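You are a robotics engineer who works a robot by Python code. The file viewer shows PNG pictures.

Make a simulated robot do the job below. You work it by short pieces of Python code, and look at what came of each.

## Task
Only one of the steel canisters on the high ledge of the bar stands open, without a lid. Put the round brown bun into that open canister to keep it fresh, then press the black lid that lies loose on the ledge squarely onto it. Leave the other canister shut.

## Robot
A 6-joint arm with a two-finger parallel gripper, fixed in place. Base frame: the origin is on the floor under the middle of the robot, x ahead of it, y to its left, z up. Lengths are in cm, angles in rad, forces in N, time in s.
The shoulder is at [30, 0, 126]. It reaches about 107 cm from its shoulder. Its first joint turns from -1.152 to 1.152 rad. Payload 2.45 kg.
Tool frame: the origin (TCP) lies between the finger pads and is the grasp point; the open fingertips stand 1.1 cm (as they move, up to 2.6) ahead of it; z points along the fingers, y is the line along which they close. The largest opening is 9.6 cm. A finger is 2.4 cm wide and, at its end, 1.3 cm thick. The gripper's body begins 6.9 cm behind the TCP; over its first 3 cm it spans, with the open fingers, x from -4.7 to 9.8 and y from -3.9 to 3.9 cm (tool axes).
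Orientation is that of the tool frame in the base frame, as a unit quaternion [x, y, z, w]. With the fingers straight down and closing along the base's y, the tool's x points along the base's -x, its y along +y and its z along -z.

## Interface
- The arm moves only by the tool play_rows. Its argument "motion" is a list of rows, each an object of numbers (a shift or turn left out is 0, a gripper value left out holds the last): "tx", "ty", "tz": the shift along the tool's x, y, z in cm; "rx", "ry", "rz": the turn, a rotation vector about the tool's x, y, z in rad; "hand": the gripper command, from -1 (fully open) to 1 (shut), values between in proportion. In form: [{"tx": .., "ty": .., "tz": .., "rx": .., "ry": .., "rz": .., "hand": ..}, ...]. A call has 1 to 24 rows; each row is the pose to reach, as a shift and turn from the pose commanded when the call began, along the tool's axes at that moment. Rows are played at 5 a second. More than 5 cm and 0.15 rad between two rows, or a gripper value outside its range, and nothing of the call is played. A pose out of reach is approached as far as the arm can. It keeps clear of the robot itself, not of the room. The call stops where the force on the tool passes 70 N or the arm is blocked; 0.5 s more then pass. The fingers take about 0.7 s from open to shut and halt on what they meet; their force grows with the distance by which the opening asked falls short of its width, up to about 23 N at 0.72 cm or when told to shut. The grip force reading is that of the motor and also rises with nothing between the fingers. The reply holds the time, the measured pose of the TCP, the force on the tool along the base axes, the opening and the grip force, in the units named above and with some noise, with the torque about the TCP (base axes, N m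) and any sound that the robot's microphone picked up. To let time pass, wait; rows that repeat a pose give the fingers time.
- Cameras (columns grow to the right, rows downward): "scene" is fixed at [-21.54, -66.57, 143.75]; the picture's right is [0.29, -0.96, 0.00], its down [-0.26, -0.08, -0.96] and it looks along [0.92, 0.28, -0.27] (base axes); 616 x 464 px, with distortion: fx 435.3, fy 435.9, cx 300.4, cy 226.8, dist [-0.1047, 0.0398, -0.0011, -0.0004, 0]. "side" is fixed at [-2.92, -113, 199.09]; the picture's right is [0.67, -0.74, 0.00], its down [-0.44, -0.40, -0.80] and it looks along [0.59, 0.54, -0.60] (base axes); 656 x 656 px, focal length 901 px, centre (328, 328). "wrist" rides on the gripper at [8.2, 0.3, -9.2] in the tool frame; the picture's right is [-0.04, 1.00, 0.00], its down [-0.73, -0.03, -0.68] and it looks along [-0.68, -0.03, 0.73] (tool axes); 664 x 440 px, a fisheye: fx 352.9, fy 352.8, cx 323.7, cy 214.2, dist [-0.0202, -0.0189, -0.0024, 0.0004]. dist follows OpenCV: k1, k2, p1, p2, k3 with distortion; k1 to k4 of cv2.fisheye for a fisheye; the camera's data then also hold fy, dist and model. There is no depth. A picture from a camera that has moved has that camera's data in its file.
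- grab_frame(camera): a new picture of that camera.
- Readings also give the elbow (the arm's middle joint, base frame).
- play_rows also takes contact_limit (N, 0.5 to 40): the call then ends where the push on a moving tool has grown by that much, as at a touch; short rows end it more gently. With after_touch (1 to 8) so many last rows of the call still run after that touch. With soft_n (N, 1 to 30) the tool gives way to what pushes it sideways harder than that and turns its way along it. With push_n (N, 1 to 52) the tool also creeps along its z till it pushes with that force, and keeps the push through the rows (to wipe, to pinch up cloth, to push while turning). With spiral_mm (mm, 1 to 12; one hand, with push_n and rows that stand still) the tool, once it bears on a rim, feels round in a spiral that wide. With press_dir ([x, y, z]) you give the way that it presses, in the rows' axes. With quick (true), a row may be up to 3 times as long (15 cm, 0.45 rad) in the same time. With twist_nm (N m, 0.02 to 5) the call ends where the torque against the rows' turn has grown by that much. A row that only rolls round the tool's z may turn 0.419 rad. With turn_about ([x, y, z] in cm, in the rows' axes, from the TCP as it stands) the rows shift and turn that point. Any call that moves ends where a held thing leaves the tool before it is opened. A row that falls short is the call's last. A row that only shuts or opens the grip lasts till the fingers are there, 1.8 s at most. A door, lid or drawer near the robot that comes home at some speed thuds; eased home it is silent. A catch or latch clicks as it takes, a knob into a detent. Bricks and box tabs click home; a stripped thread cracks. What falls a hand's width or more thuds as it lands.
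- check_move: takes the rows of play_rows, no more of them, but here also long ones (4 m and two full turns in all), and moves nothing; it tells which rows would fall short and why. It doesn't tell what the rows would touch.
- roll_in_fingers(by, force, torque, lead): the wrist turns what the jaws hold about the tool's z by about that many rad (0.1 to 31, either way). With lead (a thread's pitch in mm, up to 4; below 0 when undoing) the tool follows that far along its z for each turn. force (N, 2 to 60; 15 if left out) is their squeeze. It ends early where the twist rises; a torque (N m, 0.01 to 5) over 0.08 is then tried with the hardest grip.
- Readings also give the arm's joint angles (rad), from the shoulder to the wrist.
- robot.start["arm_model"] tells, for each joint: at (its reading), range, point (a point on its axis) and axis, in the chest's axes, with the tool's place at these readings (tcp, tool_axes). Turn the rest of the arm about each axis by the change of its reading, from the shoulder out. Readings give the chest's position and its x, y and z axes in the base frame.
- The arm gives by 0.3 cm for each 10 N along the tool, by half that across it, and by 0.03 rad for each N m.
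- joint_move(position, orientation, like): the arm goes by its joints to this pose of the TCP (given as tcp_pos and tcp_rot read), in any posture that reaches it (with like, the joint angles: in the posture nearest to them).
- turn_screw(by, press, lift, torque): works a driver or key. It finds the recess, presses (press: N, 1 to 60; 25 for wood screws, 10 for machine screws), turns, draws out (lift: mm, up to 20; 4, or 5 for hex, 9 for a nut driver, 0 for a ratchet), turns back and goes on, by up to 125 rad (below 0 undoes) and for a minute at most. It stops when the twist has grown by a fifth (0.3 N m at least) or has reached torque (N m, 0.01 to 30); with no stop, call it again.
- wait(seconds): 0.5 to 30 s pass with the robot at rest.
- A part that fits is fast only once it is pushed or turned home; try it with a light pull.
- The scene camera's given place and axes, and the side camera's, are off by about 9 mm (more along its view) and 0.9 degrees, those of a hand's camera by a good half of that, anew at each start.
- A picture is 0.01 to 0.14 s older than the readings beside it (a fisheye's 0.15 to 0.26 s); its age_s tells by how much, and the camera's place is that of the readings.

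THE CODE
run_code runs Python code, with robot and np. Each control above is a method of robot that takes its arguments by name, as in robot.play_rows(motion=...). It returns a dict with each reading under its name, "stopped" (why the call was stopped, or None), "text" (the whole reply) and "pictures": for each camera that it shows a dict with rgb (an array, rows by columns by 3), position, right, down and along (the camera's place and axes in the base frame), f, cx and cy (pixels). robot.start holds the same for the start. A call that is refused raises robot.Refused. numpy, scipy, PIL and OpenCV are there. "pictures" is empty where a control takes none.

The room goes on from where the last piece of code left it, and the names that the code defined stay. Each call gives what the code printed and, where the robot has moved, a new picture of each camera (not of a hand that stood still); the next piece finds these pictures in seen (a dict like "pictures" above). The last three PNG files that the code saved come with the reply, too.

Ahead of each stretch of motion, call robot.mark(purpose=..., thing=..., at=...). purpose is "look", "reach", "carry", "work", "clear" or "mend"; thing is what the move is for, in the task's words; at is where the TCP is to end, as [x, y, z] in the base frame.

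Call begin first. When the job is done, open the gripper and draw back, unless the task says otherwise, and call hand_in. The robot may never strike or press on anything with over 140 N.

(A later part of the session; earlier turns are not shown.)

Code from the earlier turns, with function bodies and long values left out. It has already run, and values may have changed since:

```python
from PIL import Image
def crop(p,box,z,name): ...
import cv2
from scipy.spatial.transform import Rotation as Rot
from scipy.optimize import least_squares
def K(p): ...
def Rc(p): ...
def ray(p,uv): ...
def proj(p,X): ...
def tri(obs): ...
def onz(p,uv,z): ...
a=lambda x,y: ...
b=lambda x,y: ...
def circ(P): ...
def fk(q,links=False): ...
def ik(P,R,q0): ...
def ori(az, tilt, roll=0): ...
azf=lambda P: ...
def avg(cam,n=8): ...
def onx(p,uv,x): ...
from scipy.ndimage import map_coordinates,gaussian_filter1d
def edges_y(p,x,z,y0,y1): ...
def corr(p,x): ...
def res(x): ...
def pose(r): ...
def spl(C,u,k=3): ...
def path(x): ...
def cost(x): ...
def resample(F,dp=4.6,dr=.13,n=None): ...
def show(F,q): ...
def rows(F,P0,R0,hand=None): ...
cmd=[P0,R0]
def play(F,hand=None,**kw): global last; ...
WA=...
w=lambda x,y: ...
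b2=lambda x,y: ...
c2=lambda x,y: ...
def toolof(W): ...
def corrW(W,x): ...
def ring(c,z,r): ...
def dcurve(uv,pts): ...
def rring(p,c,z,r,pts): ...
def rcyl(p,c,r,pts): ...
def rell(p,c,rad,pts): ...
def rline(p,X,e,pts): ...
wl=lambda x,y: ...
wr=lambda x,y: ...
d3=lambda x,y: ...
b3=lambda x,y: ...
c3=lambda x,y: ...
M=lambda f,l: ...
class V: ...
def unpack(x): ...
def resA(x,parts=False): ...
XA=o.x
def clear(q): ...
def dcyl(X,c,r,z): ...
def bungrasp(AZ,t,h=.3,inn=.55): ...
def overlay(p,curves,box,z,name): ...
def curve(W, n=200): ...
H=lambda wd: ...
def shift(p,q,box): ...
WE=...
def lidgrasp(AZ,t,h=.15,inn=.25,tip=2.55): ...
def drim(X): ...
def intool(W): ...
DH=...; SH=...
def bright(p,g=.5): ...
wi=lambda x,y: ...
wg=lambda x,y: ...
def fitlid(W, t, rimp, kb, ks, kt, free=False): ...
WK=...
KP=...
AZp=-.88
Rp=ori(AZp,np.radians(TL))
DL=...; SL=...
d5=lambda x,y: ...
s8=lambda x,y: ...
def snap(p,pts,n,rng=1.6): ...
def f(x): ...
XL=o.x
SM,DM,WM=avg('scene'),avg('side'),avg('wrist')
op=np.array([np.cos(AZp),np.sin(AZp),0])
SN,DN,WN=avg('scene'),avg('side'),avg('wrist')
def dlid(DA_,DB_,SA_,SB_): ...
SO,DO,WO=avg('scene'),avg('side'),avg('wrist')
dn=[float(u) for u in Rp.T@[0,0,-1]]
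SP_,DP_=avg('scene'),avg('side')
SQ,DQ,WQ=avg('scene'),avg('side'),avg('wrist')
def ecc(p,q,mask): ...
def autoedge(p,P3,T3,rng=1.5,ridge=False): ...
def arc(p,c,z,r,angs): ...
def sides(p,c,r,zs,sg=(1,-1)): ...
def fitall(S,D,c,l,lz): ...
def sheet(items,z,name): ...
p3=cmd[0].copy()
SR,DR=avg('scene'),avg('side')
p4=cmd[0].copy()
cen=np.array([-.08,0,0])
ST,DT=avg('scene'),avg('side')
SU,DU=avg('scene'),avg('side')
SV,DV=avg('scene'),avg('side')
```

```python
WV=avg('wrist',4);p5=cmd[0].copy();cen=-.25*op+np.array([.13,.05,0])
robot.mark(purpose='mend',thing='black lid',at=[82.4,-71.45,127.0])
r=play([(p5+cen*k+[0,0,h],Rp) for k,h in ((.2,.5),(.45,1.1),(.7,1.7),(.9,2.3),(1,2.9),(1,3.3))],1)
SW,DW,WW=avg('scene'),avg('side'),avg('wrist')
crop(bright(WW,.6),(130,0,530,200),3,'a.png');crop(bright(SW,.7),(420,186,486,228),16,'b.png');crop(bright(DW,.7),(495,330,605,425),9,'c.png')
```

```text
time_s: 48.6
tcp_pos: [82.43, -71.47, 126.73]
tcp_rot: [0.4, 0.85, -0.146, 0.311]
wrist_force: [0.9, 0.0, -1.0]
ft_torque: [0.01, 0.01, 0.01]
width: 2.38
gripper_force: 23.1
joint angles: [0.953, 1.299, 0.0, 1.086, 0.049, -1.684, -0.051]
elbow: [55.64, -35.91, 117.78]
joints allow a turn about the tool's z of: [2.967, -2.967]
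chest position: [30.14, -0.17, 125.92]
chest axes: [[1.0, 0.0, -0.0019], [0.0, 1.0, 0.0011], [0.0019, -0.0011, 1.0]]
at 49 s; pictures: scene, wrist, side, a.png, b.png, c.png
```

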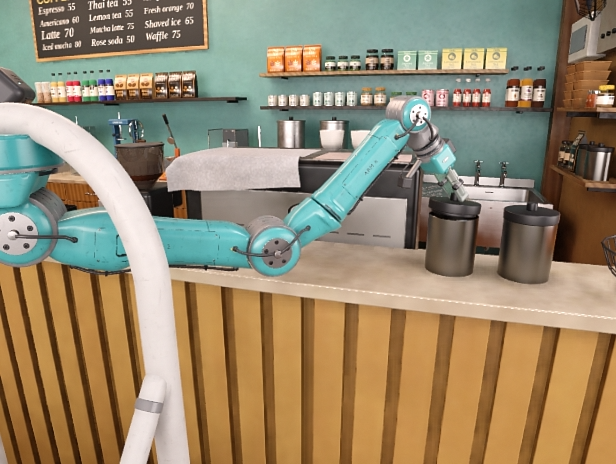

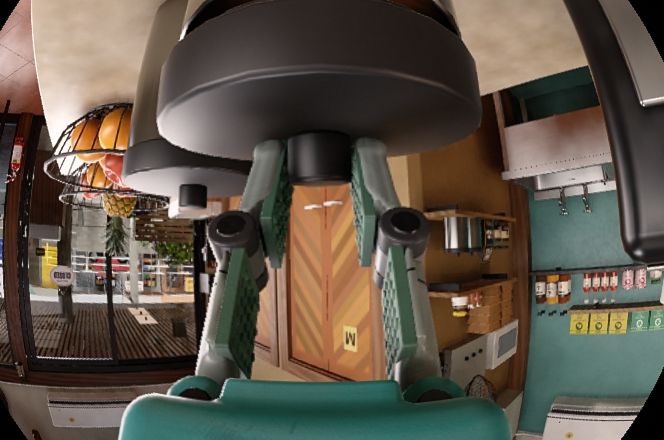

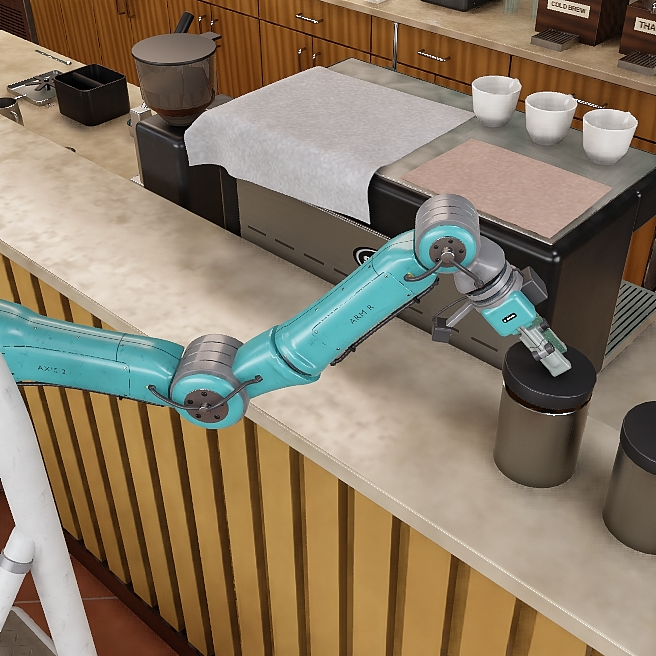

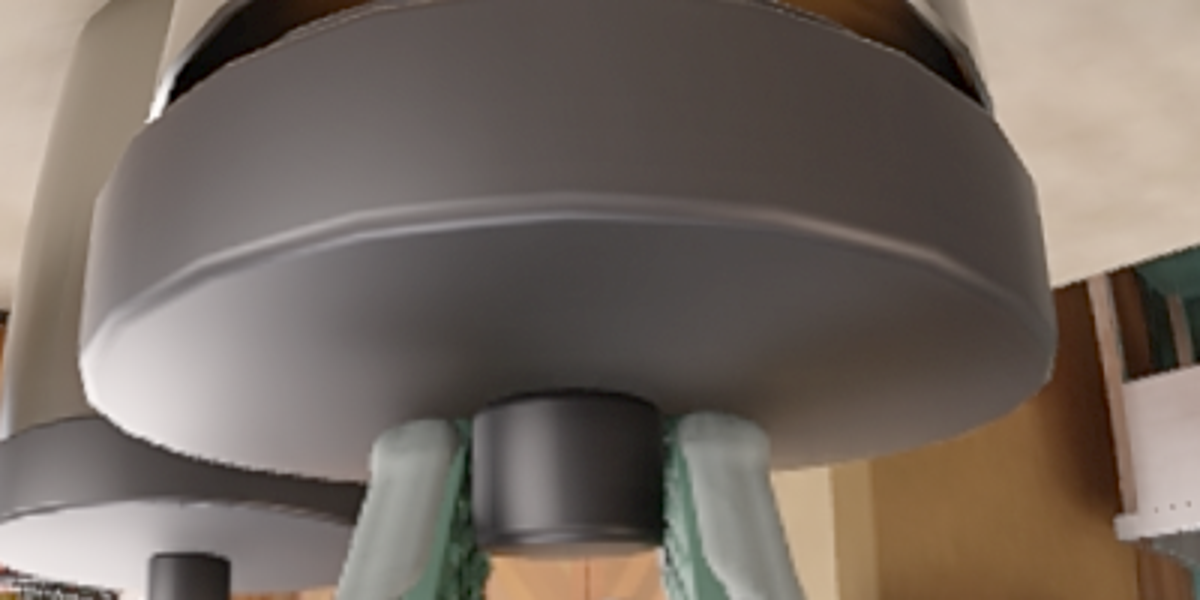

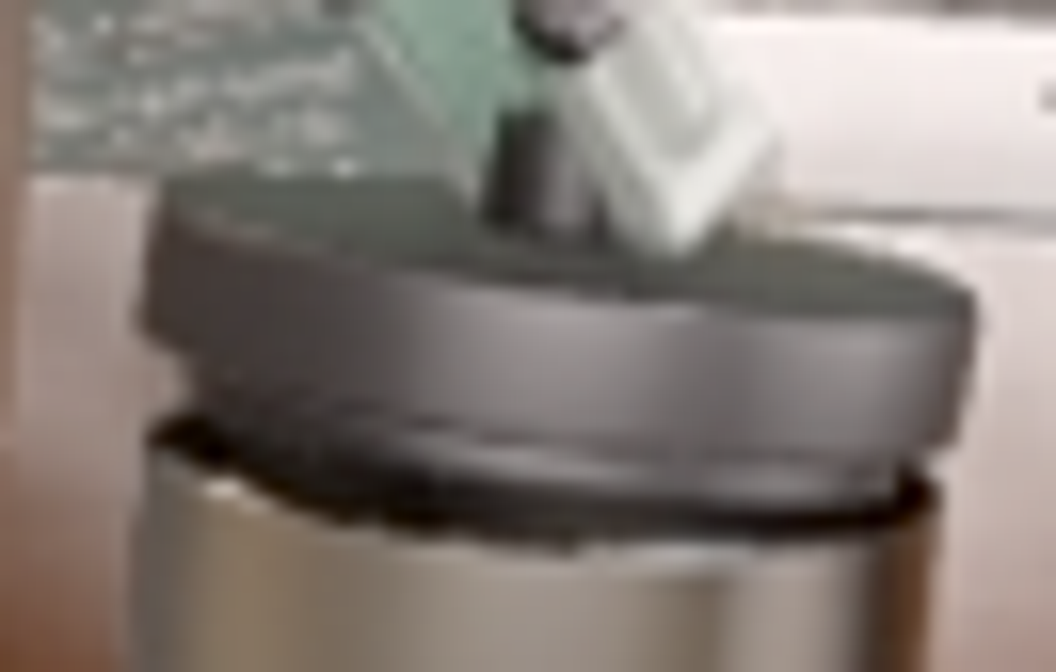

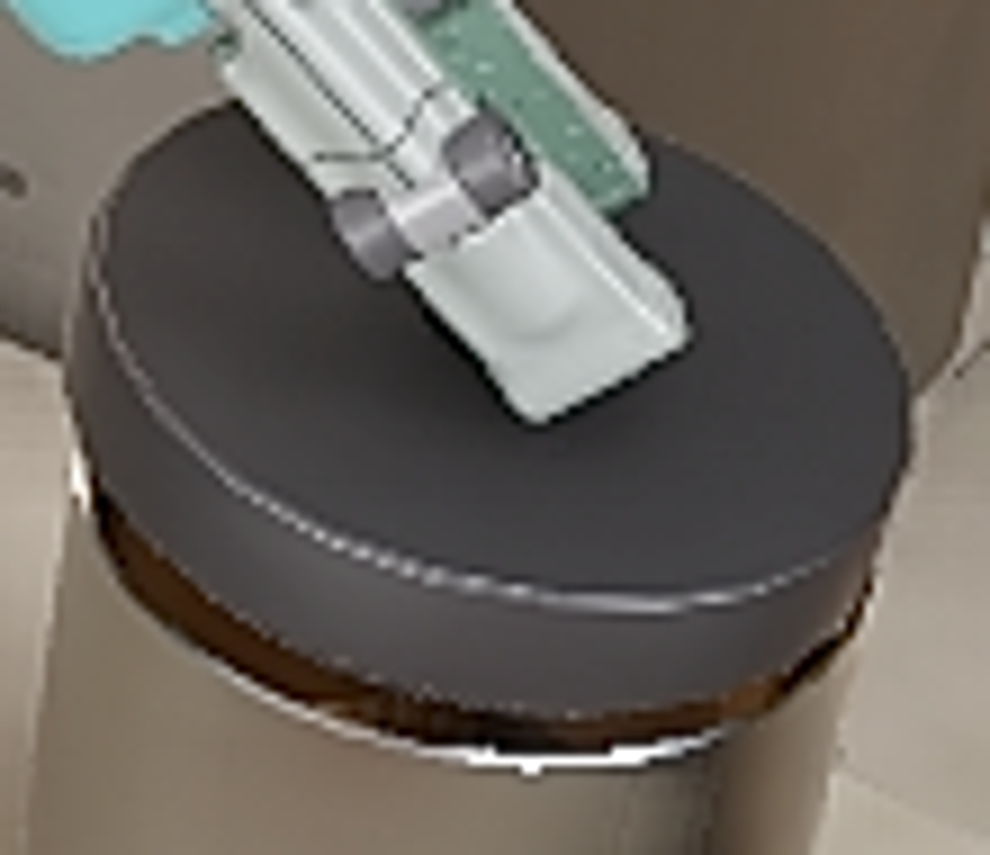

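```python
WP_=M(wi,[(79,365),(90,404),(140,435),(200,455),(280,473),(350,482),(800,470),(900,452),(980,428),(1030,400),(1057,340),(200,270),(355,222),(565,203),(775,220),(930,255)])
xw=fitlid(WW,40,WP_,M(wi,[(570,388)]),M(wi,[(472,470),(666,470)]),M(wi,[(570,555),(570,528)]),True)
xk2=fitlid(WK,40,KP,M(wi,[(572,381)]),M(wi,[(472,470),(668,470)]),M(wi,[(572,562),(572,518)]),True)
print(np.degrees(xw[3:5]),np.degrees(xk2[3:5]))
def tilted(p,X,rv):
    Ri=Rot.from_rotvec([rv[0],rv[1],0]).as_matrix().T;q=dict(p);q['position']=Ri@(p['position']-X)
    for kk in ['right','down','along']: q[kk]=Ri@p[kk]
    return q
def fit2(S,D,X,rv=(0,0),name=''):
    S=corr(S,XA[:6]);D=corr(D,XA[6:12]);x=np.array([82.8,-71.87,*X,*rv]);cr,ez,lr=5.724,106.98,5.925
    for it in range(3):
        E={}
        for k,p in (('S',S),('D',D)):
            q=tilted(p,x[2:5],x[5:7]);O=np.zeros(2);rg_=2 if it==0 else 1.3
            E[k]=[autoedge(p,*sides(p,x[:2],cr,np.arange(108,119.5,.5))),autoedge(p,*arc(p,x[:2],ez,cr,np.arange(-80,81,5))),autoedge(q,*sides(q,O,lr,-np.arange(.3,1.7,.3)),rg_),
              autoedge(q,*arc(q,O,-.05,lr-.04,np.r_[95:150:5,235:266:5]),rg_),autoedge(q,*arc(q,O,-.05,lr-.05,np.arange(-70,40,5)),rg_,ridge=True) if k=='D' else []]
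        def f(x):
            r=[]
            for k,p in (('S',S),('D',D)):
                q=tilted(p,x[2:5],x[5:7]);fs=[lambda u:rcyl(p,x[:2],cr,u),lambda u:rring(p,x[:2],ez,cr,u),lambda u:rcyl(q,O,lr,u),lambda u:rring(q,O,-.05,lr-.04,u),lambda u:rring(q,O,-.05,lr-.05,u)]
                r+=[g(u) for g,u in zip(fs,E[k]) if len(u)]
            return np.concatenate(r)/.25
        o=least_squares(f,x,loss='soft_l1');x=o.x
    plug=x[2:5]+Rot.from_rotvec([*x[5:],0]).apply([0,0,-2.6])
    print(name,'can',x[:2],'lid',x[2:5],'tilt',np.degrees(x[5:]),'plug off',plug[:2]-x[:2],'rms',round(np.std(o.fun)*.25,2));return x,plug[:2]-x[:2]
for n,S,D,lz in [('M',SM,DM,123.6),('N',SN,DN,122.6),('O',SO,DO,122.6),('P',SP_,DP_,122.6),('Q',SQ,DQ,123.1),('R',SR,DR,125.5),('T',ST,DT,123.2)]: fit2(S,D,(82.9,-71.87,lz),name=n)
for n,S,D,lz,t in [('U',SU,DU,123.15,.04),('V',SV,DV,123,.05),('W',SW,DW,123.8,.085)]: fit2(S,D,(82.9,-71.87,lz),t*Rp[:2,1],name=n)
```

```text
[ 0.479 -0.014 -2.768 -0.001  0.099  5.902  1.187  1.666] [ 0.1 -0.1 -0.8 -0.6  0.3  0.7 -0.1 -0.3 -0.4 -0.7  1.  -0.2  0.9  0.1 -1.   0.  -1.3  0.1 -0.2  0.9  0.7 -0.   0.5  0.  -0.1]
[ 0.575 -0.003 -2.831  0.004 -0.001  5.901  1.187  1.729] [-0.  -0.4  0.4 -0.5 -1.  -0.3  0.7 -1.7  0.7  0.   0.1  0.8 -0.1 -0.1 -3.   0.4  0.3  0.6  0.5  0.  -0.   0.  -0.1]
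[-0.072  5.676] [ 0.222 -0.066]
M can [ 82.89  -71.817] lid [ 82.933 -71.822 123.617] tilt [-0.136 -0.239] plug off [ 0.054 -0.011] rms 0.29
N can [ 82.781 -71.858] lid [ 82.829 -71.914 122.64 ] tilt [ 0.472 -0.033] plug off [ 0.049 -0.034] rms 0.27
O can [ 82.782 -71.852] lid [ 82.824 -71.891 122.612] tilt [ 0.345 -0.169] plug off [ 0.049 -0.024] rms 0.26
P can [ 82.781 -71.853] lid [ 82.851 -71.94  122.643] tilt [ 0.359 -0.084] plug off [ 0.074 -0.071] rms 0.24
Q can [ 82.806 -71.874] lid [ 82.966 -71.95  123.137] tilt [0.613 0.308] plug off [ 0.147 -0.049] rms 0.29
R can [ 82.805 -71.873] lid [ 82.819 -71.961 125.612] tilt [0.538 0.285] plug off [ 0.001 -0.063] rms 0.27
T can [ 82.802 -71.862] lid [ 82.612 -71.933 123.297] tilt [1.283 1.759] plug off [-0.27  -0.013] rms 0.26
U can [ 82.798 -71.9  ] lid [ 82.617 -71.935 123.24 ] tilt [1.807 2.757] plug off [-0.306  0.047] rms 0.31
V can [ 82.78  -71.894] lid [ 82.722 -71.89  123.11 ] tilt [2.854 4.109] plug off [-0.244  0.134] rms 0.3
W can [ 82.78  -71.894] lid [ 82.719 -71.952 123.846] tilt [4.681 3.622] plug off [-0.225  0.153] rms 0.28
at 49 s; pictures: none, as the robot has not moved
```

```python
lidT=ori(0,np.radians(40)).T@xw[:3];T2=34.2;Rq=ori(AZp,np.radians(T2))
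Pn=cmd[0]+Rp@lidT-Rq@lidT+[.18,.01,-.25]
robot.mark(purpose='mend',thing='black lid',at=[82.4,-71.4,126.4])
r=play([(cmd[0]+(Pn-cmd[0])*k,ori(AZp,np.radians(40+(T2-40)*k))) for k in (.25,.7,1)],1)
SX,DX,WX=avg('scene'),avg('side'),avg('wrist');fit2(SX,DX,(82.9,-71.9,123.6),name='X')
sheet([(bright(p,.6),(150,0,490,170)) for p in (WM,WQ,WN,WX)],2,'a.png');crop(bright(SX,.7),(420,186,486,228),16,'b.png');crop(bright(WX,.6),(130,0,530,200),3,'c.png')
```

```text
time_s: 49.5
tcp_pos: [82.65, -71.69, 126.49]
tcp_rot: [0.405, 0.865, -0.126, 0.268]
wrist_force: [0.0, 1.2, 1.3]
ft_torque: [-0.04, -0.04, 0.01]
width: 2.38
gripper_force: 22.8
joint angles: [0.948, 1.37, 0.0, 0.949, 0.04, -1.717, -0.054]
elbow: [55.91, -36.07, 121.22]
joints allow a turn about the tool's z of: [2.967, -2.967]
chest position: [30.14, -0.16, 125.92]
chest axes: [[1.0, 0.0, -0.0018], [0.0, 1.0, 0.0009], [0.0018, -0.0009, 1.0]]
X can [ 82.781 -71.895] lid [ 82.734 -71.779 123.96 ] tilt [ 1.726 -2.368] plug off [0.06  0.194] rms 0.34
at 50 s; pictures: scene, wrist, side, a.png, b.png, c.png
```

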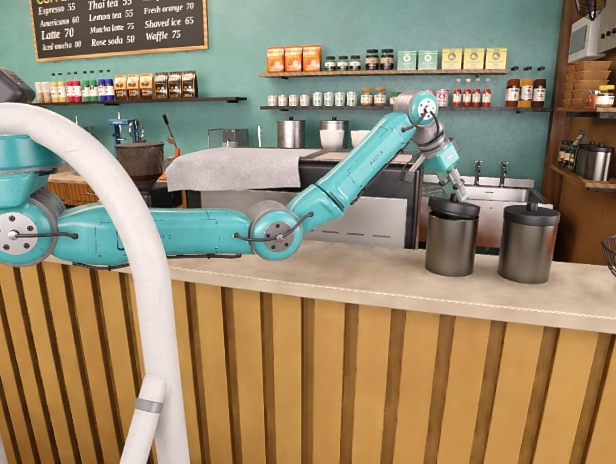

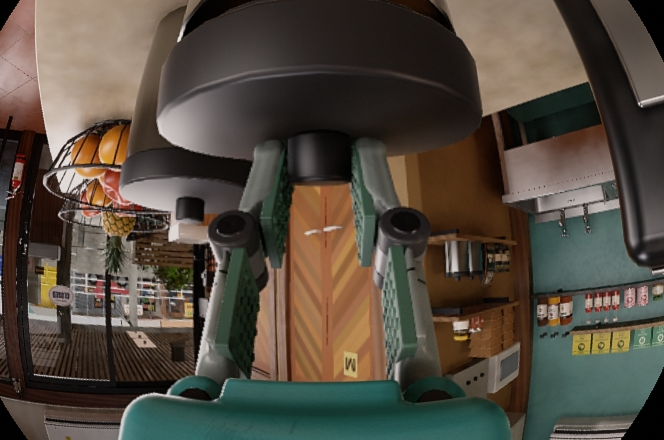

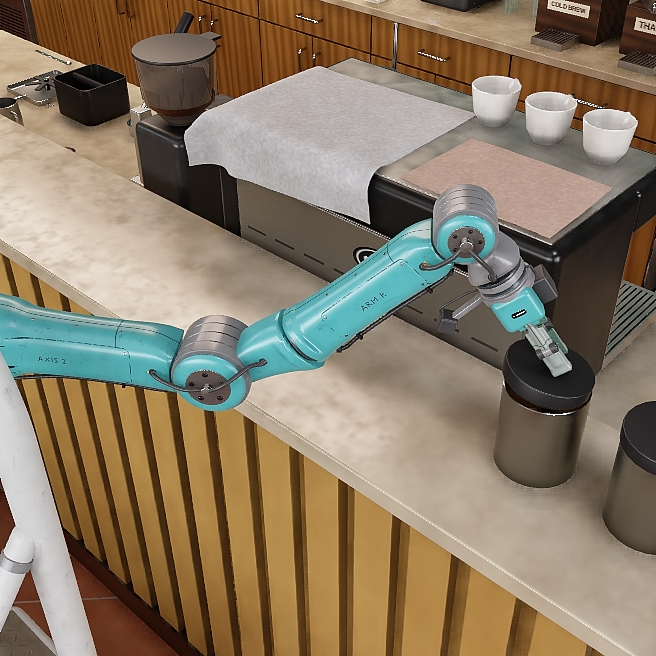

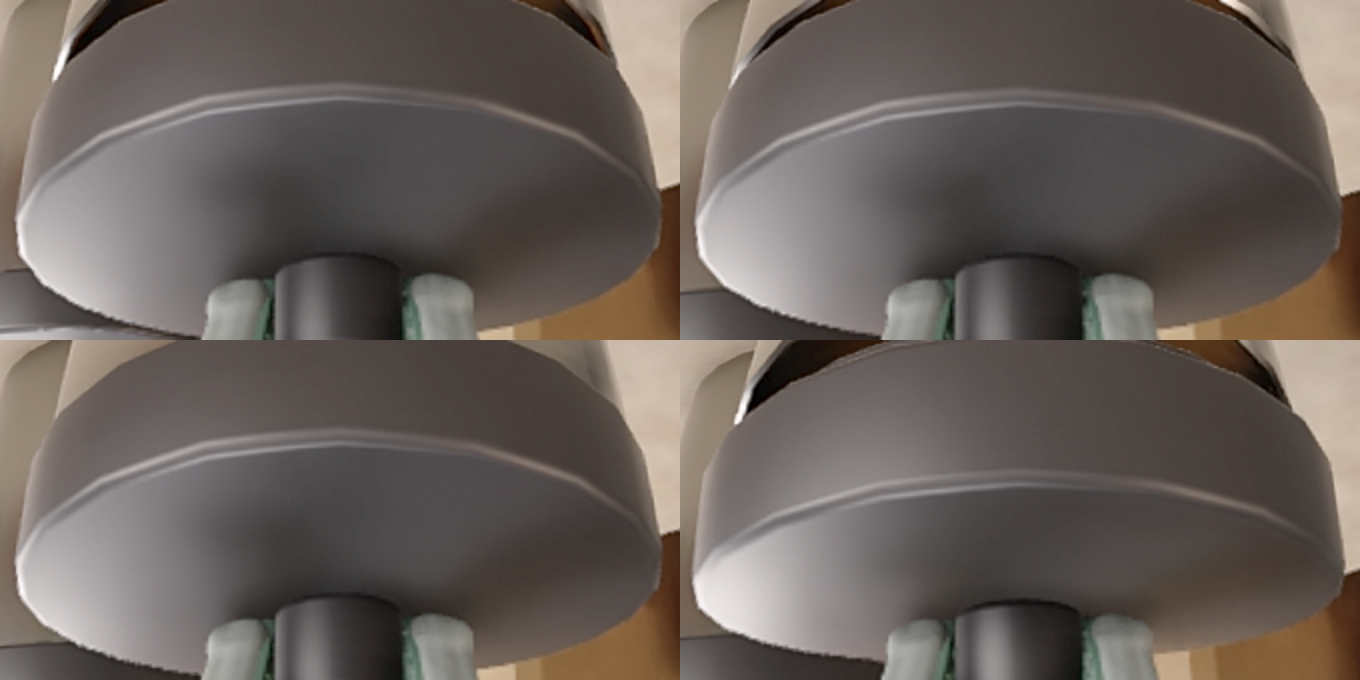

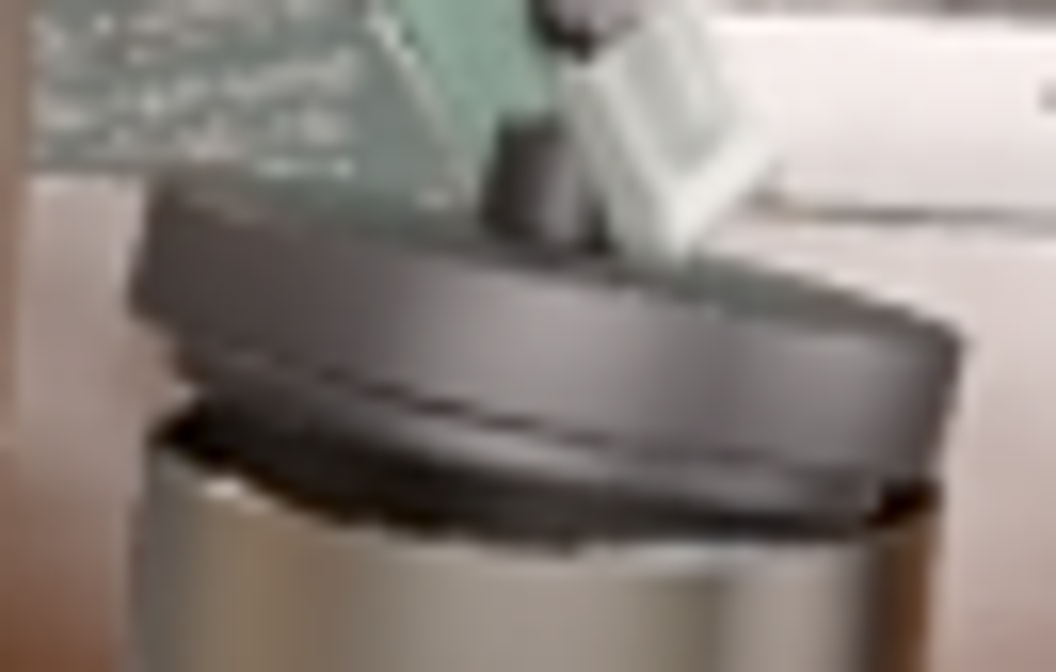

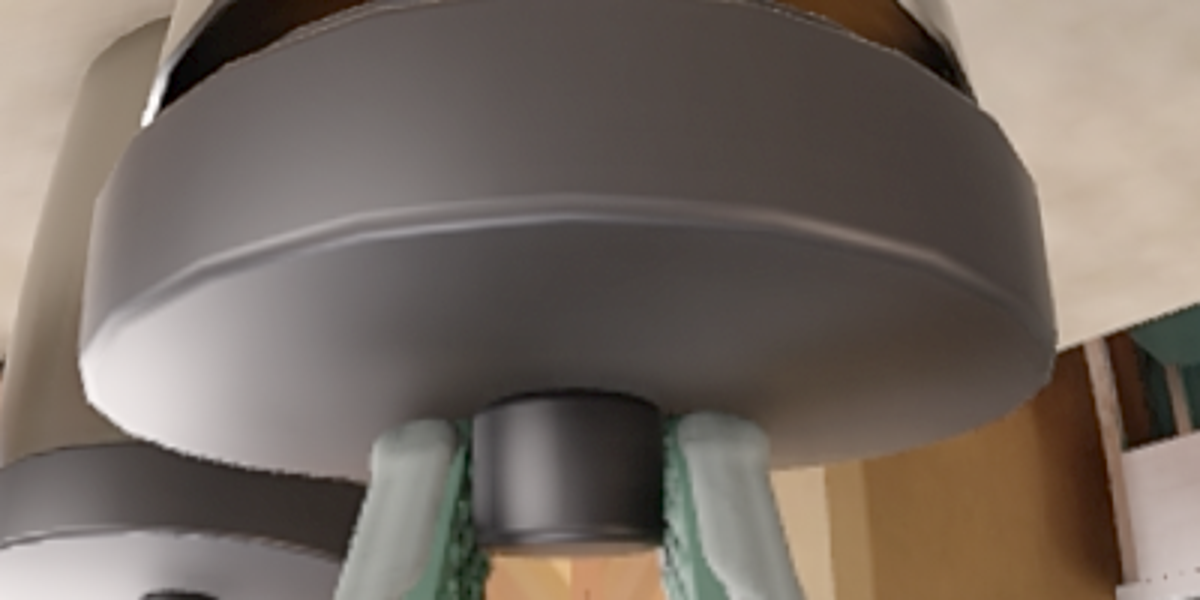

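```python
nT=ori(0,np.radians(40)).T@Rot.from_rotvec([xw[3],xw[4],0]).apply([0,0,1])
T3=45.6;Rr=ori(AZp,np.radians(T3));print(Rq@nT,Rr@nT)
C0=cmd[0]+Rq@lidT
F=[(C0-ori(AZp,np.radians(t))@lidT+[0,0,h],ori(AZp,np.radians(t))) for t,h in ((36,.1),(39.5,.15),(43.5,.1),(T3,0))];show(F,np.array(last['joint angles']))
if (Rr@nT)[2]>.9999:
    robot.mark(purpose='mend',thing='black lid',at=[float(u) for u in F[-1][0]])
    r=play(F,1)
    SX,DX,WX=avg('scene'),avg('side'),avg('wrist');fit2(SX,DX,(82.9,-71.9,123.6),name='X')
    sheet([(bright(p,.6),(150,0,490,170)) for p in (WM,WQ,WN,WX)],2,'a.png');crop(bright(SX,.7),(420,186,486,228),16,'b.png');crop(bright(WX,.6),(130,0,530,200),3,'c.png')
```

```text
[ 0.128 -0.153  0.98 ] [ 0.002 -0.     1.   ]
[ 82.5 -71.7 127.9] [ 0.95  1.38  0.    0.96  0.04 -1.71 -0.05] 0.0 19.0 10.0
[ 82.4 -71.5 127.9] [ 0.95  1.33  0.    1.04  0.04 -1.69 -0.05] 0.0 19.1 8.3
[ 82.3 -71.4 127.8] [ 0.95  1.28  0.    1.13  0.05 -1.65 -0.05] 0.0 18.6 6.7
[ 82.2 -71.3 127.7] [ 0.95  1.25  0.    1.17  0.05 -1.63 -0.05] 0.0 18.0 5.9
time_s: 50.7
tcp_pos: [82.3, -71.15, 126.46]
tcp_rot: [0.392, 0.835, -0.163, 0.35]
wrist_force: [0.1, 0.5, 0.2]
ft_torque: [0.01, 0.02, -0.01]
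width: 2.38
gripper_force: 22.6
joint angles: [0.953, 1.232, 0.0, 1.194, 0.056, -1.634, -0.047]
elbow: [55.1, -35.7, 115.16]
joints allow a turn about the tool's z of: [2.967, -2.967]
chest position: [30.14, -0.17, 125.92]
chest axes: [[1.0, 0.0, -0.0019], [0.0, 1.0, 0.001], [0.0019, -0.001, 1.0]]
X can [ 82.78  -71.892] lid [ 82.901 -71.826 123.653] tilt [0.431 0.052] plug off [0.118 0.086] rms 0.29
at 51 s; pictures: scene, wrist, side, a.png, b.png, c.png
```

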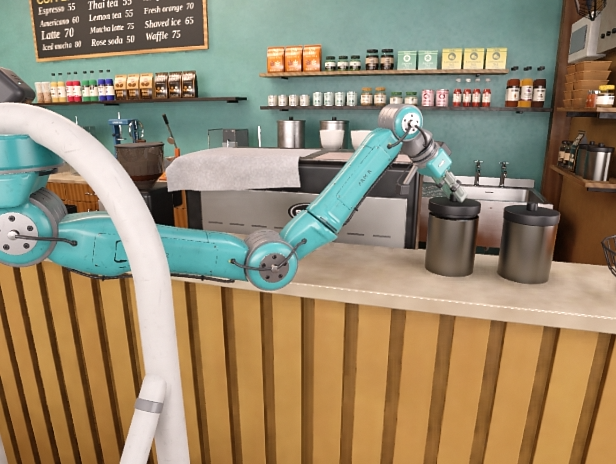

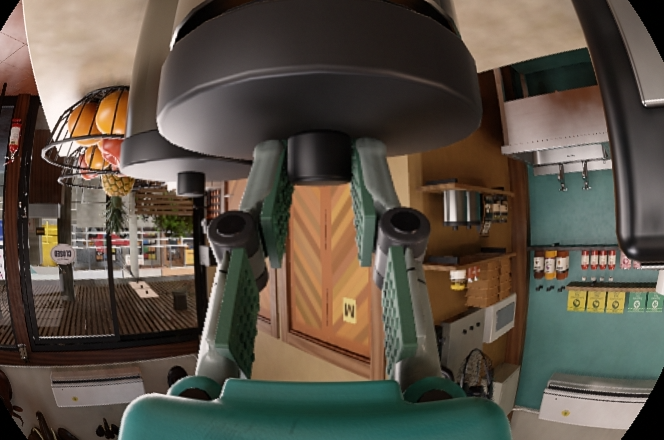

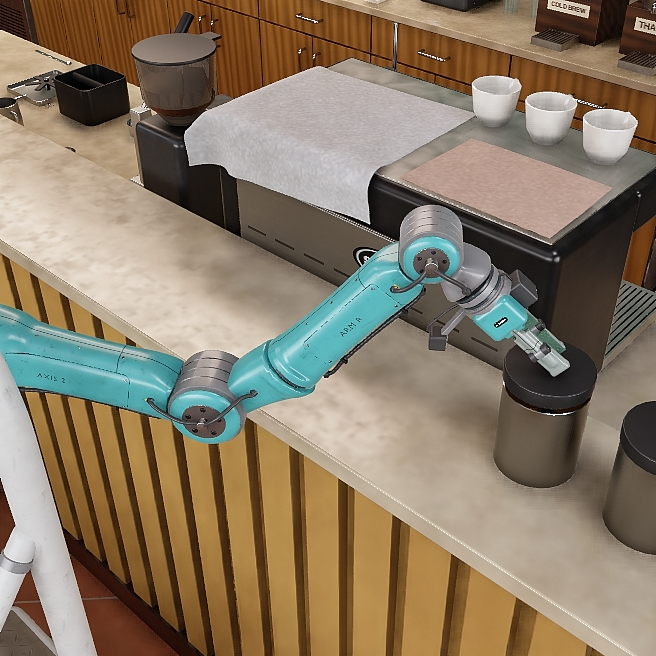

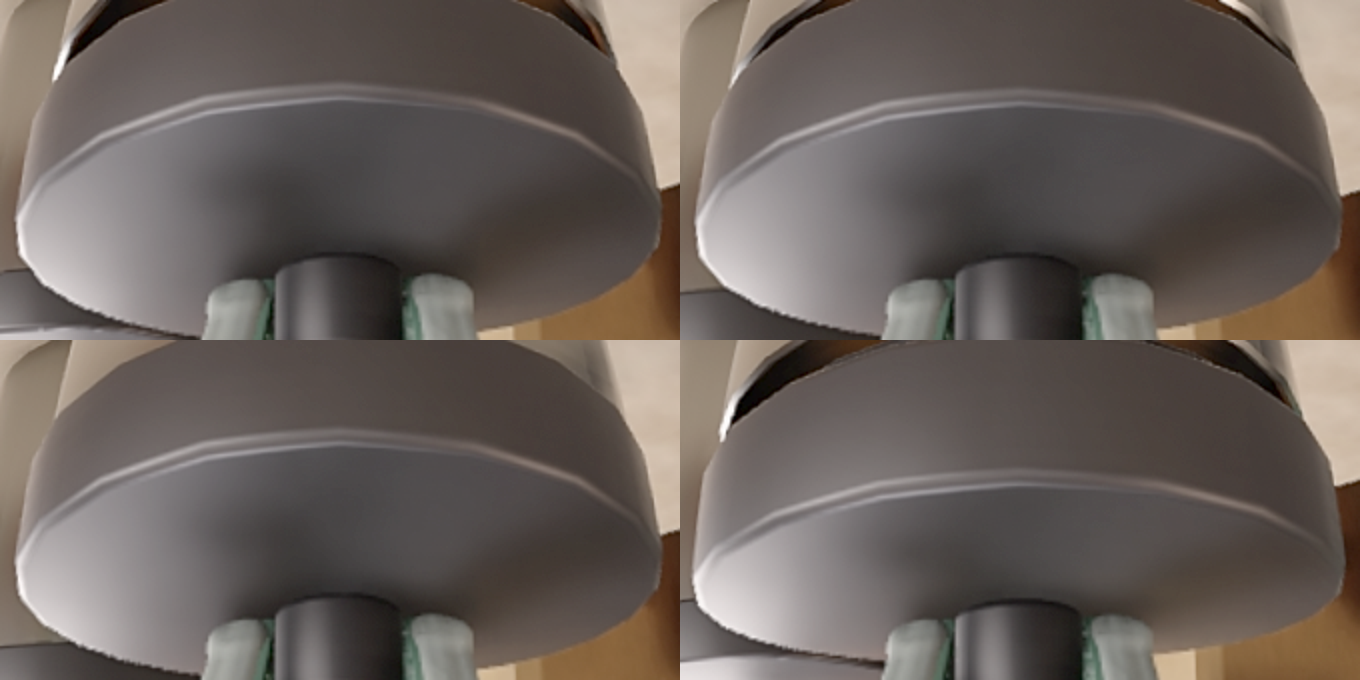

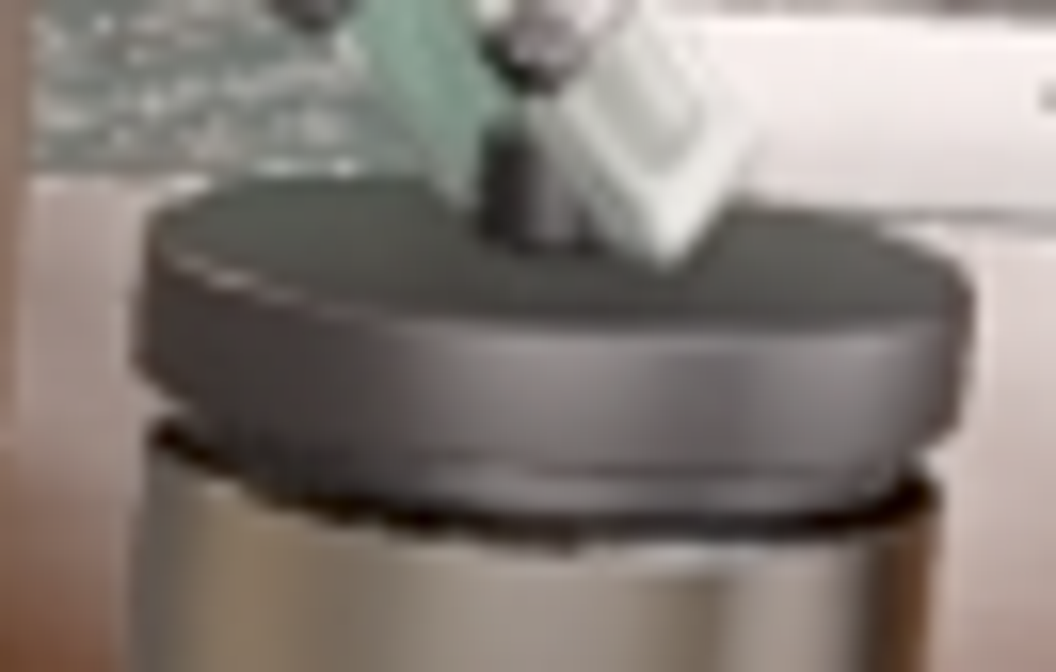

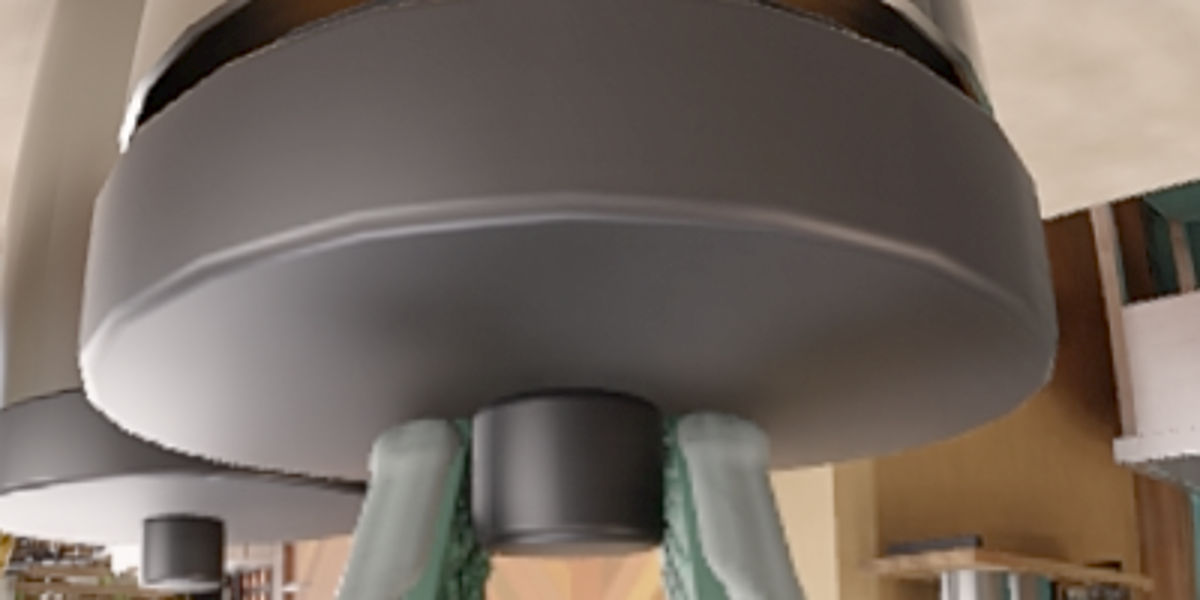

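```python
p6=cmd[0].copy();cen=-.08*Rr[:,1]+.08*op
robot.mark(purpose='work',thing='black lid',at=[82.3,-71.25,125.4])
F=[(p6+cen*min(d/.3,1)+[0,0,-d],Rr) for d in np.arange(.15,1.51,.15)]
r=play(F,1,contact_limit=5)
SY,DY,WY=avg('scene'),avg('side'),avg('wrist');fit2(SY,DY,(82.87,-71.9,r['tcp_pos'][2]-2.8),name='Y')
crop(bright(SY,.7),(420,186,486,228),16,'b.png');crop(bright(WY,.6),(130,0,530,200),3,'c.png')
```

```text
time_s: 53.1
tcp_pos: [82.28, -71.29, 125.36]
tcp_rot: [0.392, 0.835, -0.164, 0.349]
wrist_force: [0.6, 0.8, 0.0]
ft_torque: [-0.01, 0.02, 0.03]
width: 2.38
gripper_force: 22.4
joint angles: [0.955, 1.215, 0.0, 1.201, 0.056, -1.623, -0.049]
elbow: [55.08, -35.05, 114.21]
joints allow a turn about the tool's z of: [2.967, -2.967]
chest position: [30.14, -0.16, 125.92]
chest axes: [[1.0, 0.0, -0.0019], [0.0, 1.0, 0.001], [0.0019, -0.001, 1.0]]
stopped in row 10: the force on the tool changed by as much as was asked; the commanded pose now lies on the row's line, as far along as the tool got
Y can [ 82.783 -71.895] lid [ 82.854 -71.971 122.62 ] tilt [ 0.259 -0.188] plug off [ 0.08  -0.064] rms 0.25
at 53 s; pictures: scene, wrist, side, b.png, c.png
```

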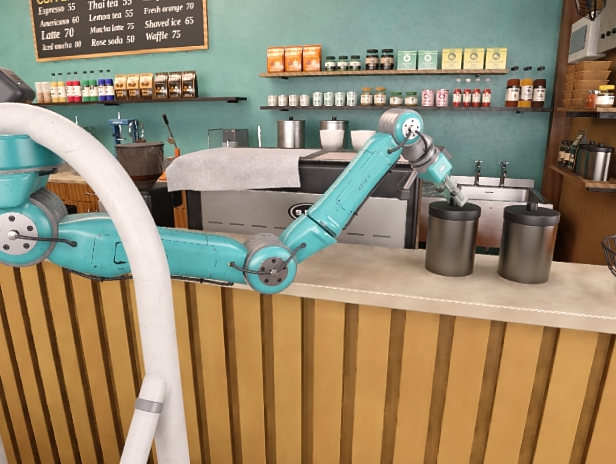

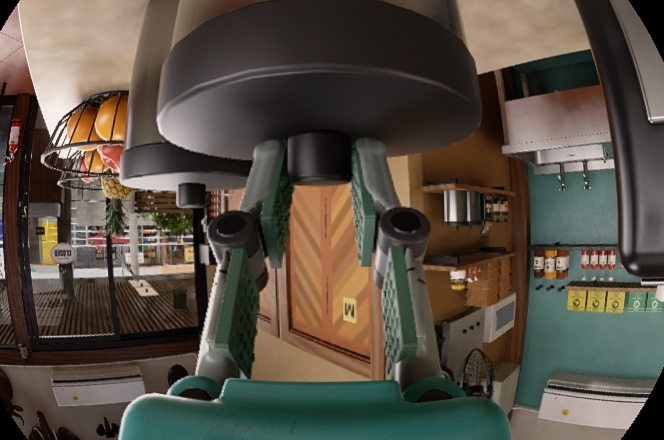

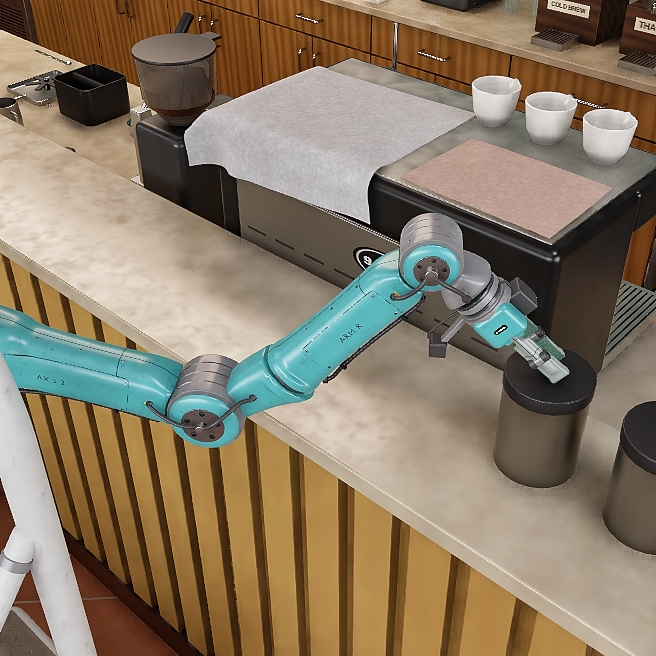

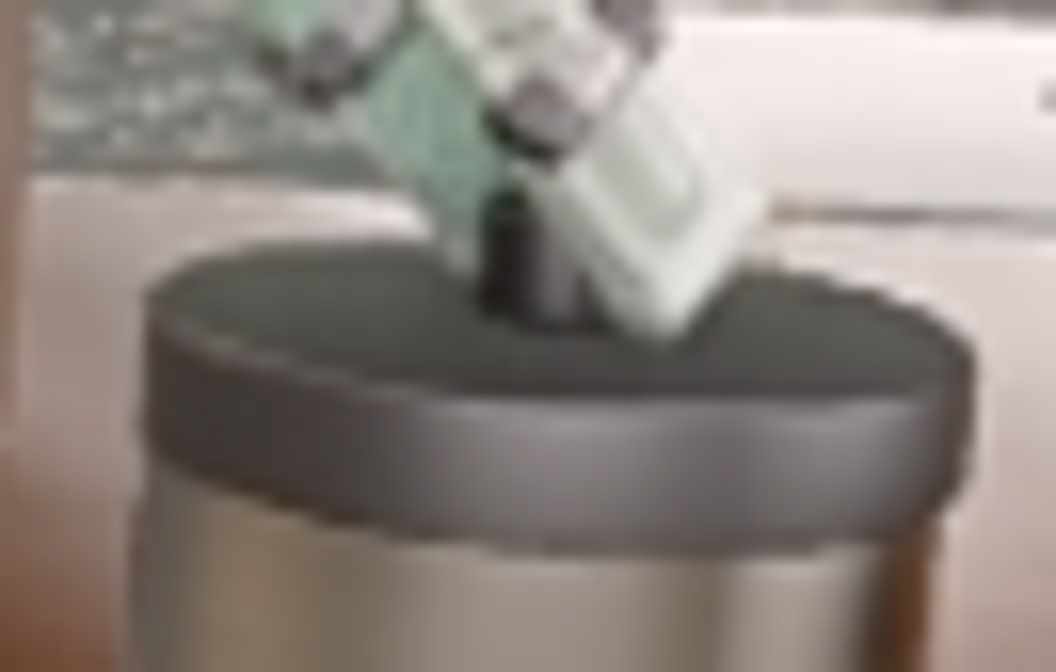

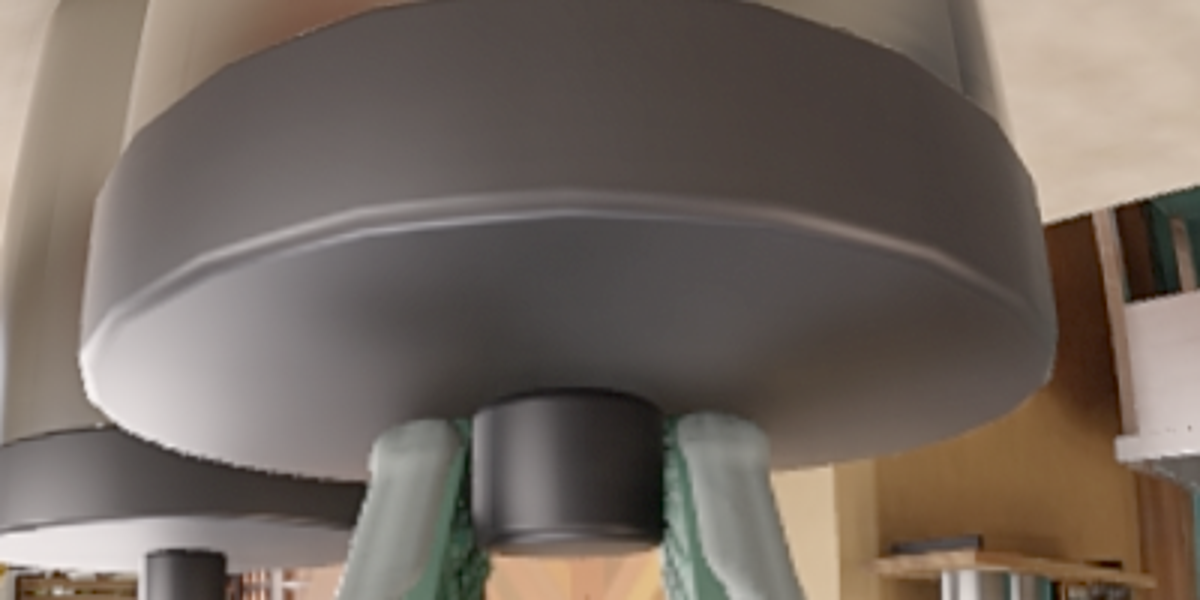

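```python
p7=cmd[0].copy();R7=cmd[1].copy()
robot.mark(purpose='work',thing='black lid',at=[82.3,-71.3,125.3])
r=play([(p7+[0,0,-d]+op*.085*d,R7) for d in (.3,.7,1.1,1.5,1.9,2.2,2.35,2.35,2.35,2.35)],1)
SZ,DZ=avg('scene'),avg('side');fit2(SZ,DZ,(82.85,-71.95,122.6),name='Z')
r=play([(p7+[0,0,-d]+op*.085*max(d,0),R7) for d in (1.9,1.3,.7,.25,0,-.07,-.12,-.12,-.12,-.12,-.12)],1)
S2,D2,W2=avg('scene'),avg('side'),avg('wrist');fit2(S2,D2,(82.85,-71.95,122.65),name='pull')
print('lid',shift(DY,D2,(560,380,600,412)),shift(SY,S2,(466,200,486,220)),'can',shift(DY,D2,(490,455,590,495)))
sheet([(bright(p,.6),(150,0,490,170)) for p in (WY,W2)],2,'a.png');crop(bright(S2,.7),(420,186,486,228),16,'b.png')
```

```text
time_s: 55.2
tcp_pos: [82.32, -71.26, 125.32]
tcp_rot: [0.388, 0.828, -0.171, 0.365]
wrist_force: [1.6, -2.1, 39.7]
mean force: [1.28, -2.34, 39.88]
ft_torque: [-0.37, -0.29, -0.01]
width: 2.38
gripper_force: 22.7
joint angles: [0.953, 1.19, 0.0, 1.234, 0.056, -1.593, -0.049]
elbow: [54.59, -35.07, 113.15]
joints allow a turn about the tool's z of: [2.967, -2.967]
chest position: [30.04, -0.06, 125.89]
chest axes: [[1.0, 0.0, -0.001], [0.0, 1.0, 0.0], [0.001, 0.0, 1.0]]
Z can [ 82.776 -71.885] lid [ 82.855 -71.942 122.622] tilt [ 0.291 -0.167] plug off [ 0.087 -0.044] rms 0.27
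time_s: 57.5
tcp_pos: [82.26, -71.3, 125.47]
tcp_rot: [0.392, 0.834, -0.164, 0.352]
wrist_force: [0.6, 0.5, -1.5]
mean force: [0.13, 0.15, -0.65]
ft_torque: [0.02, 0.0, 0.02]
width: 2.38
gripper_force: 22.7
joint angles: [0.953, 1.215, 0.0, 1.203, 0.056, -1.621, -0.049]
elbow: [54.83, -35.05, 114.31]
joints allow a turn about the tool's z of: [2.967, -2.967]
chest position: [30.21, -0.2, 125.84]
chest axes: [[1.0, 0.0, -0.0019], [0.0, 1.0, 0.001], [0.0019, -0.001, 1.0]]
pull can [ 82.778 -71.882] lid [ 82.892 -71.947 122.721] tilt [0.417 0.006] plug off [ 0.113 -0.046] rms 0.27
lid [ 0.066 -0.838] [-0.209 -0.239] can [-0.031 -0.033]
at 58 s; pictures: scene, wrist, side, a.png, b.png
```

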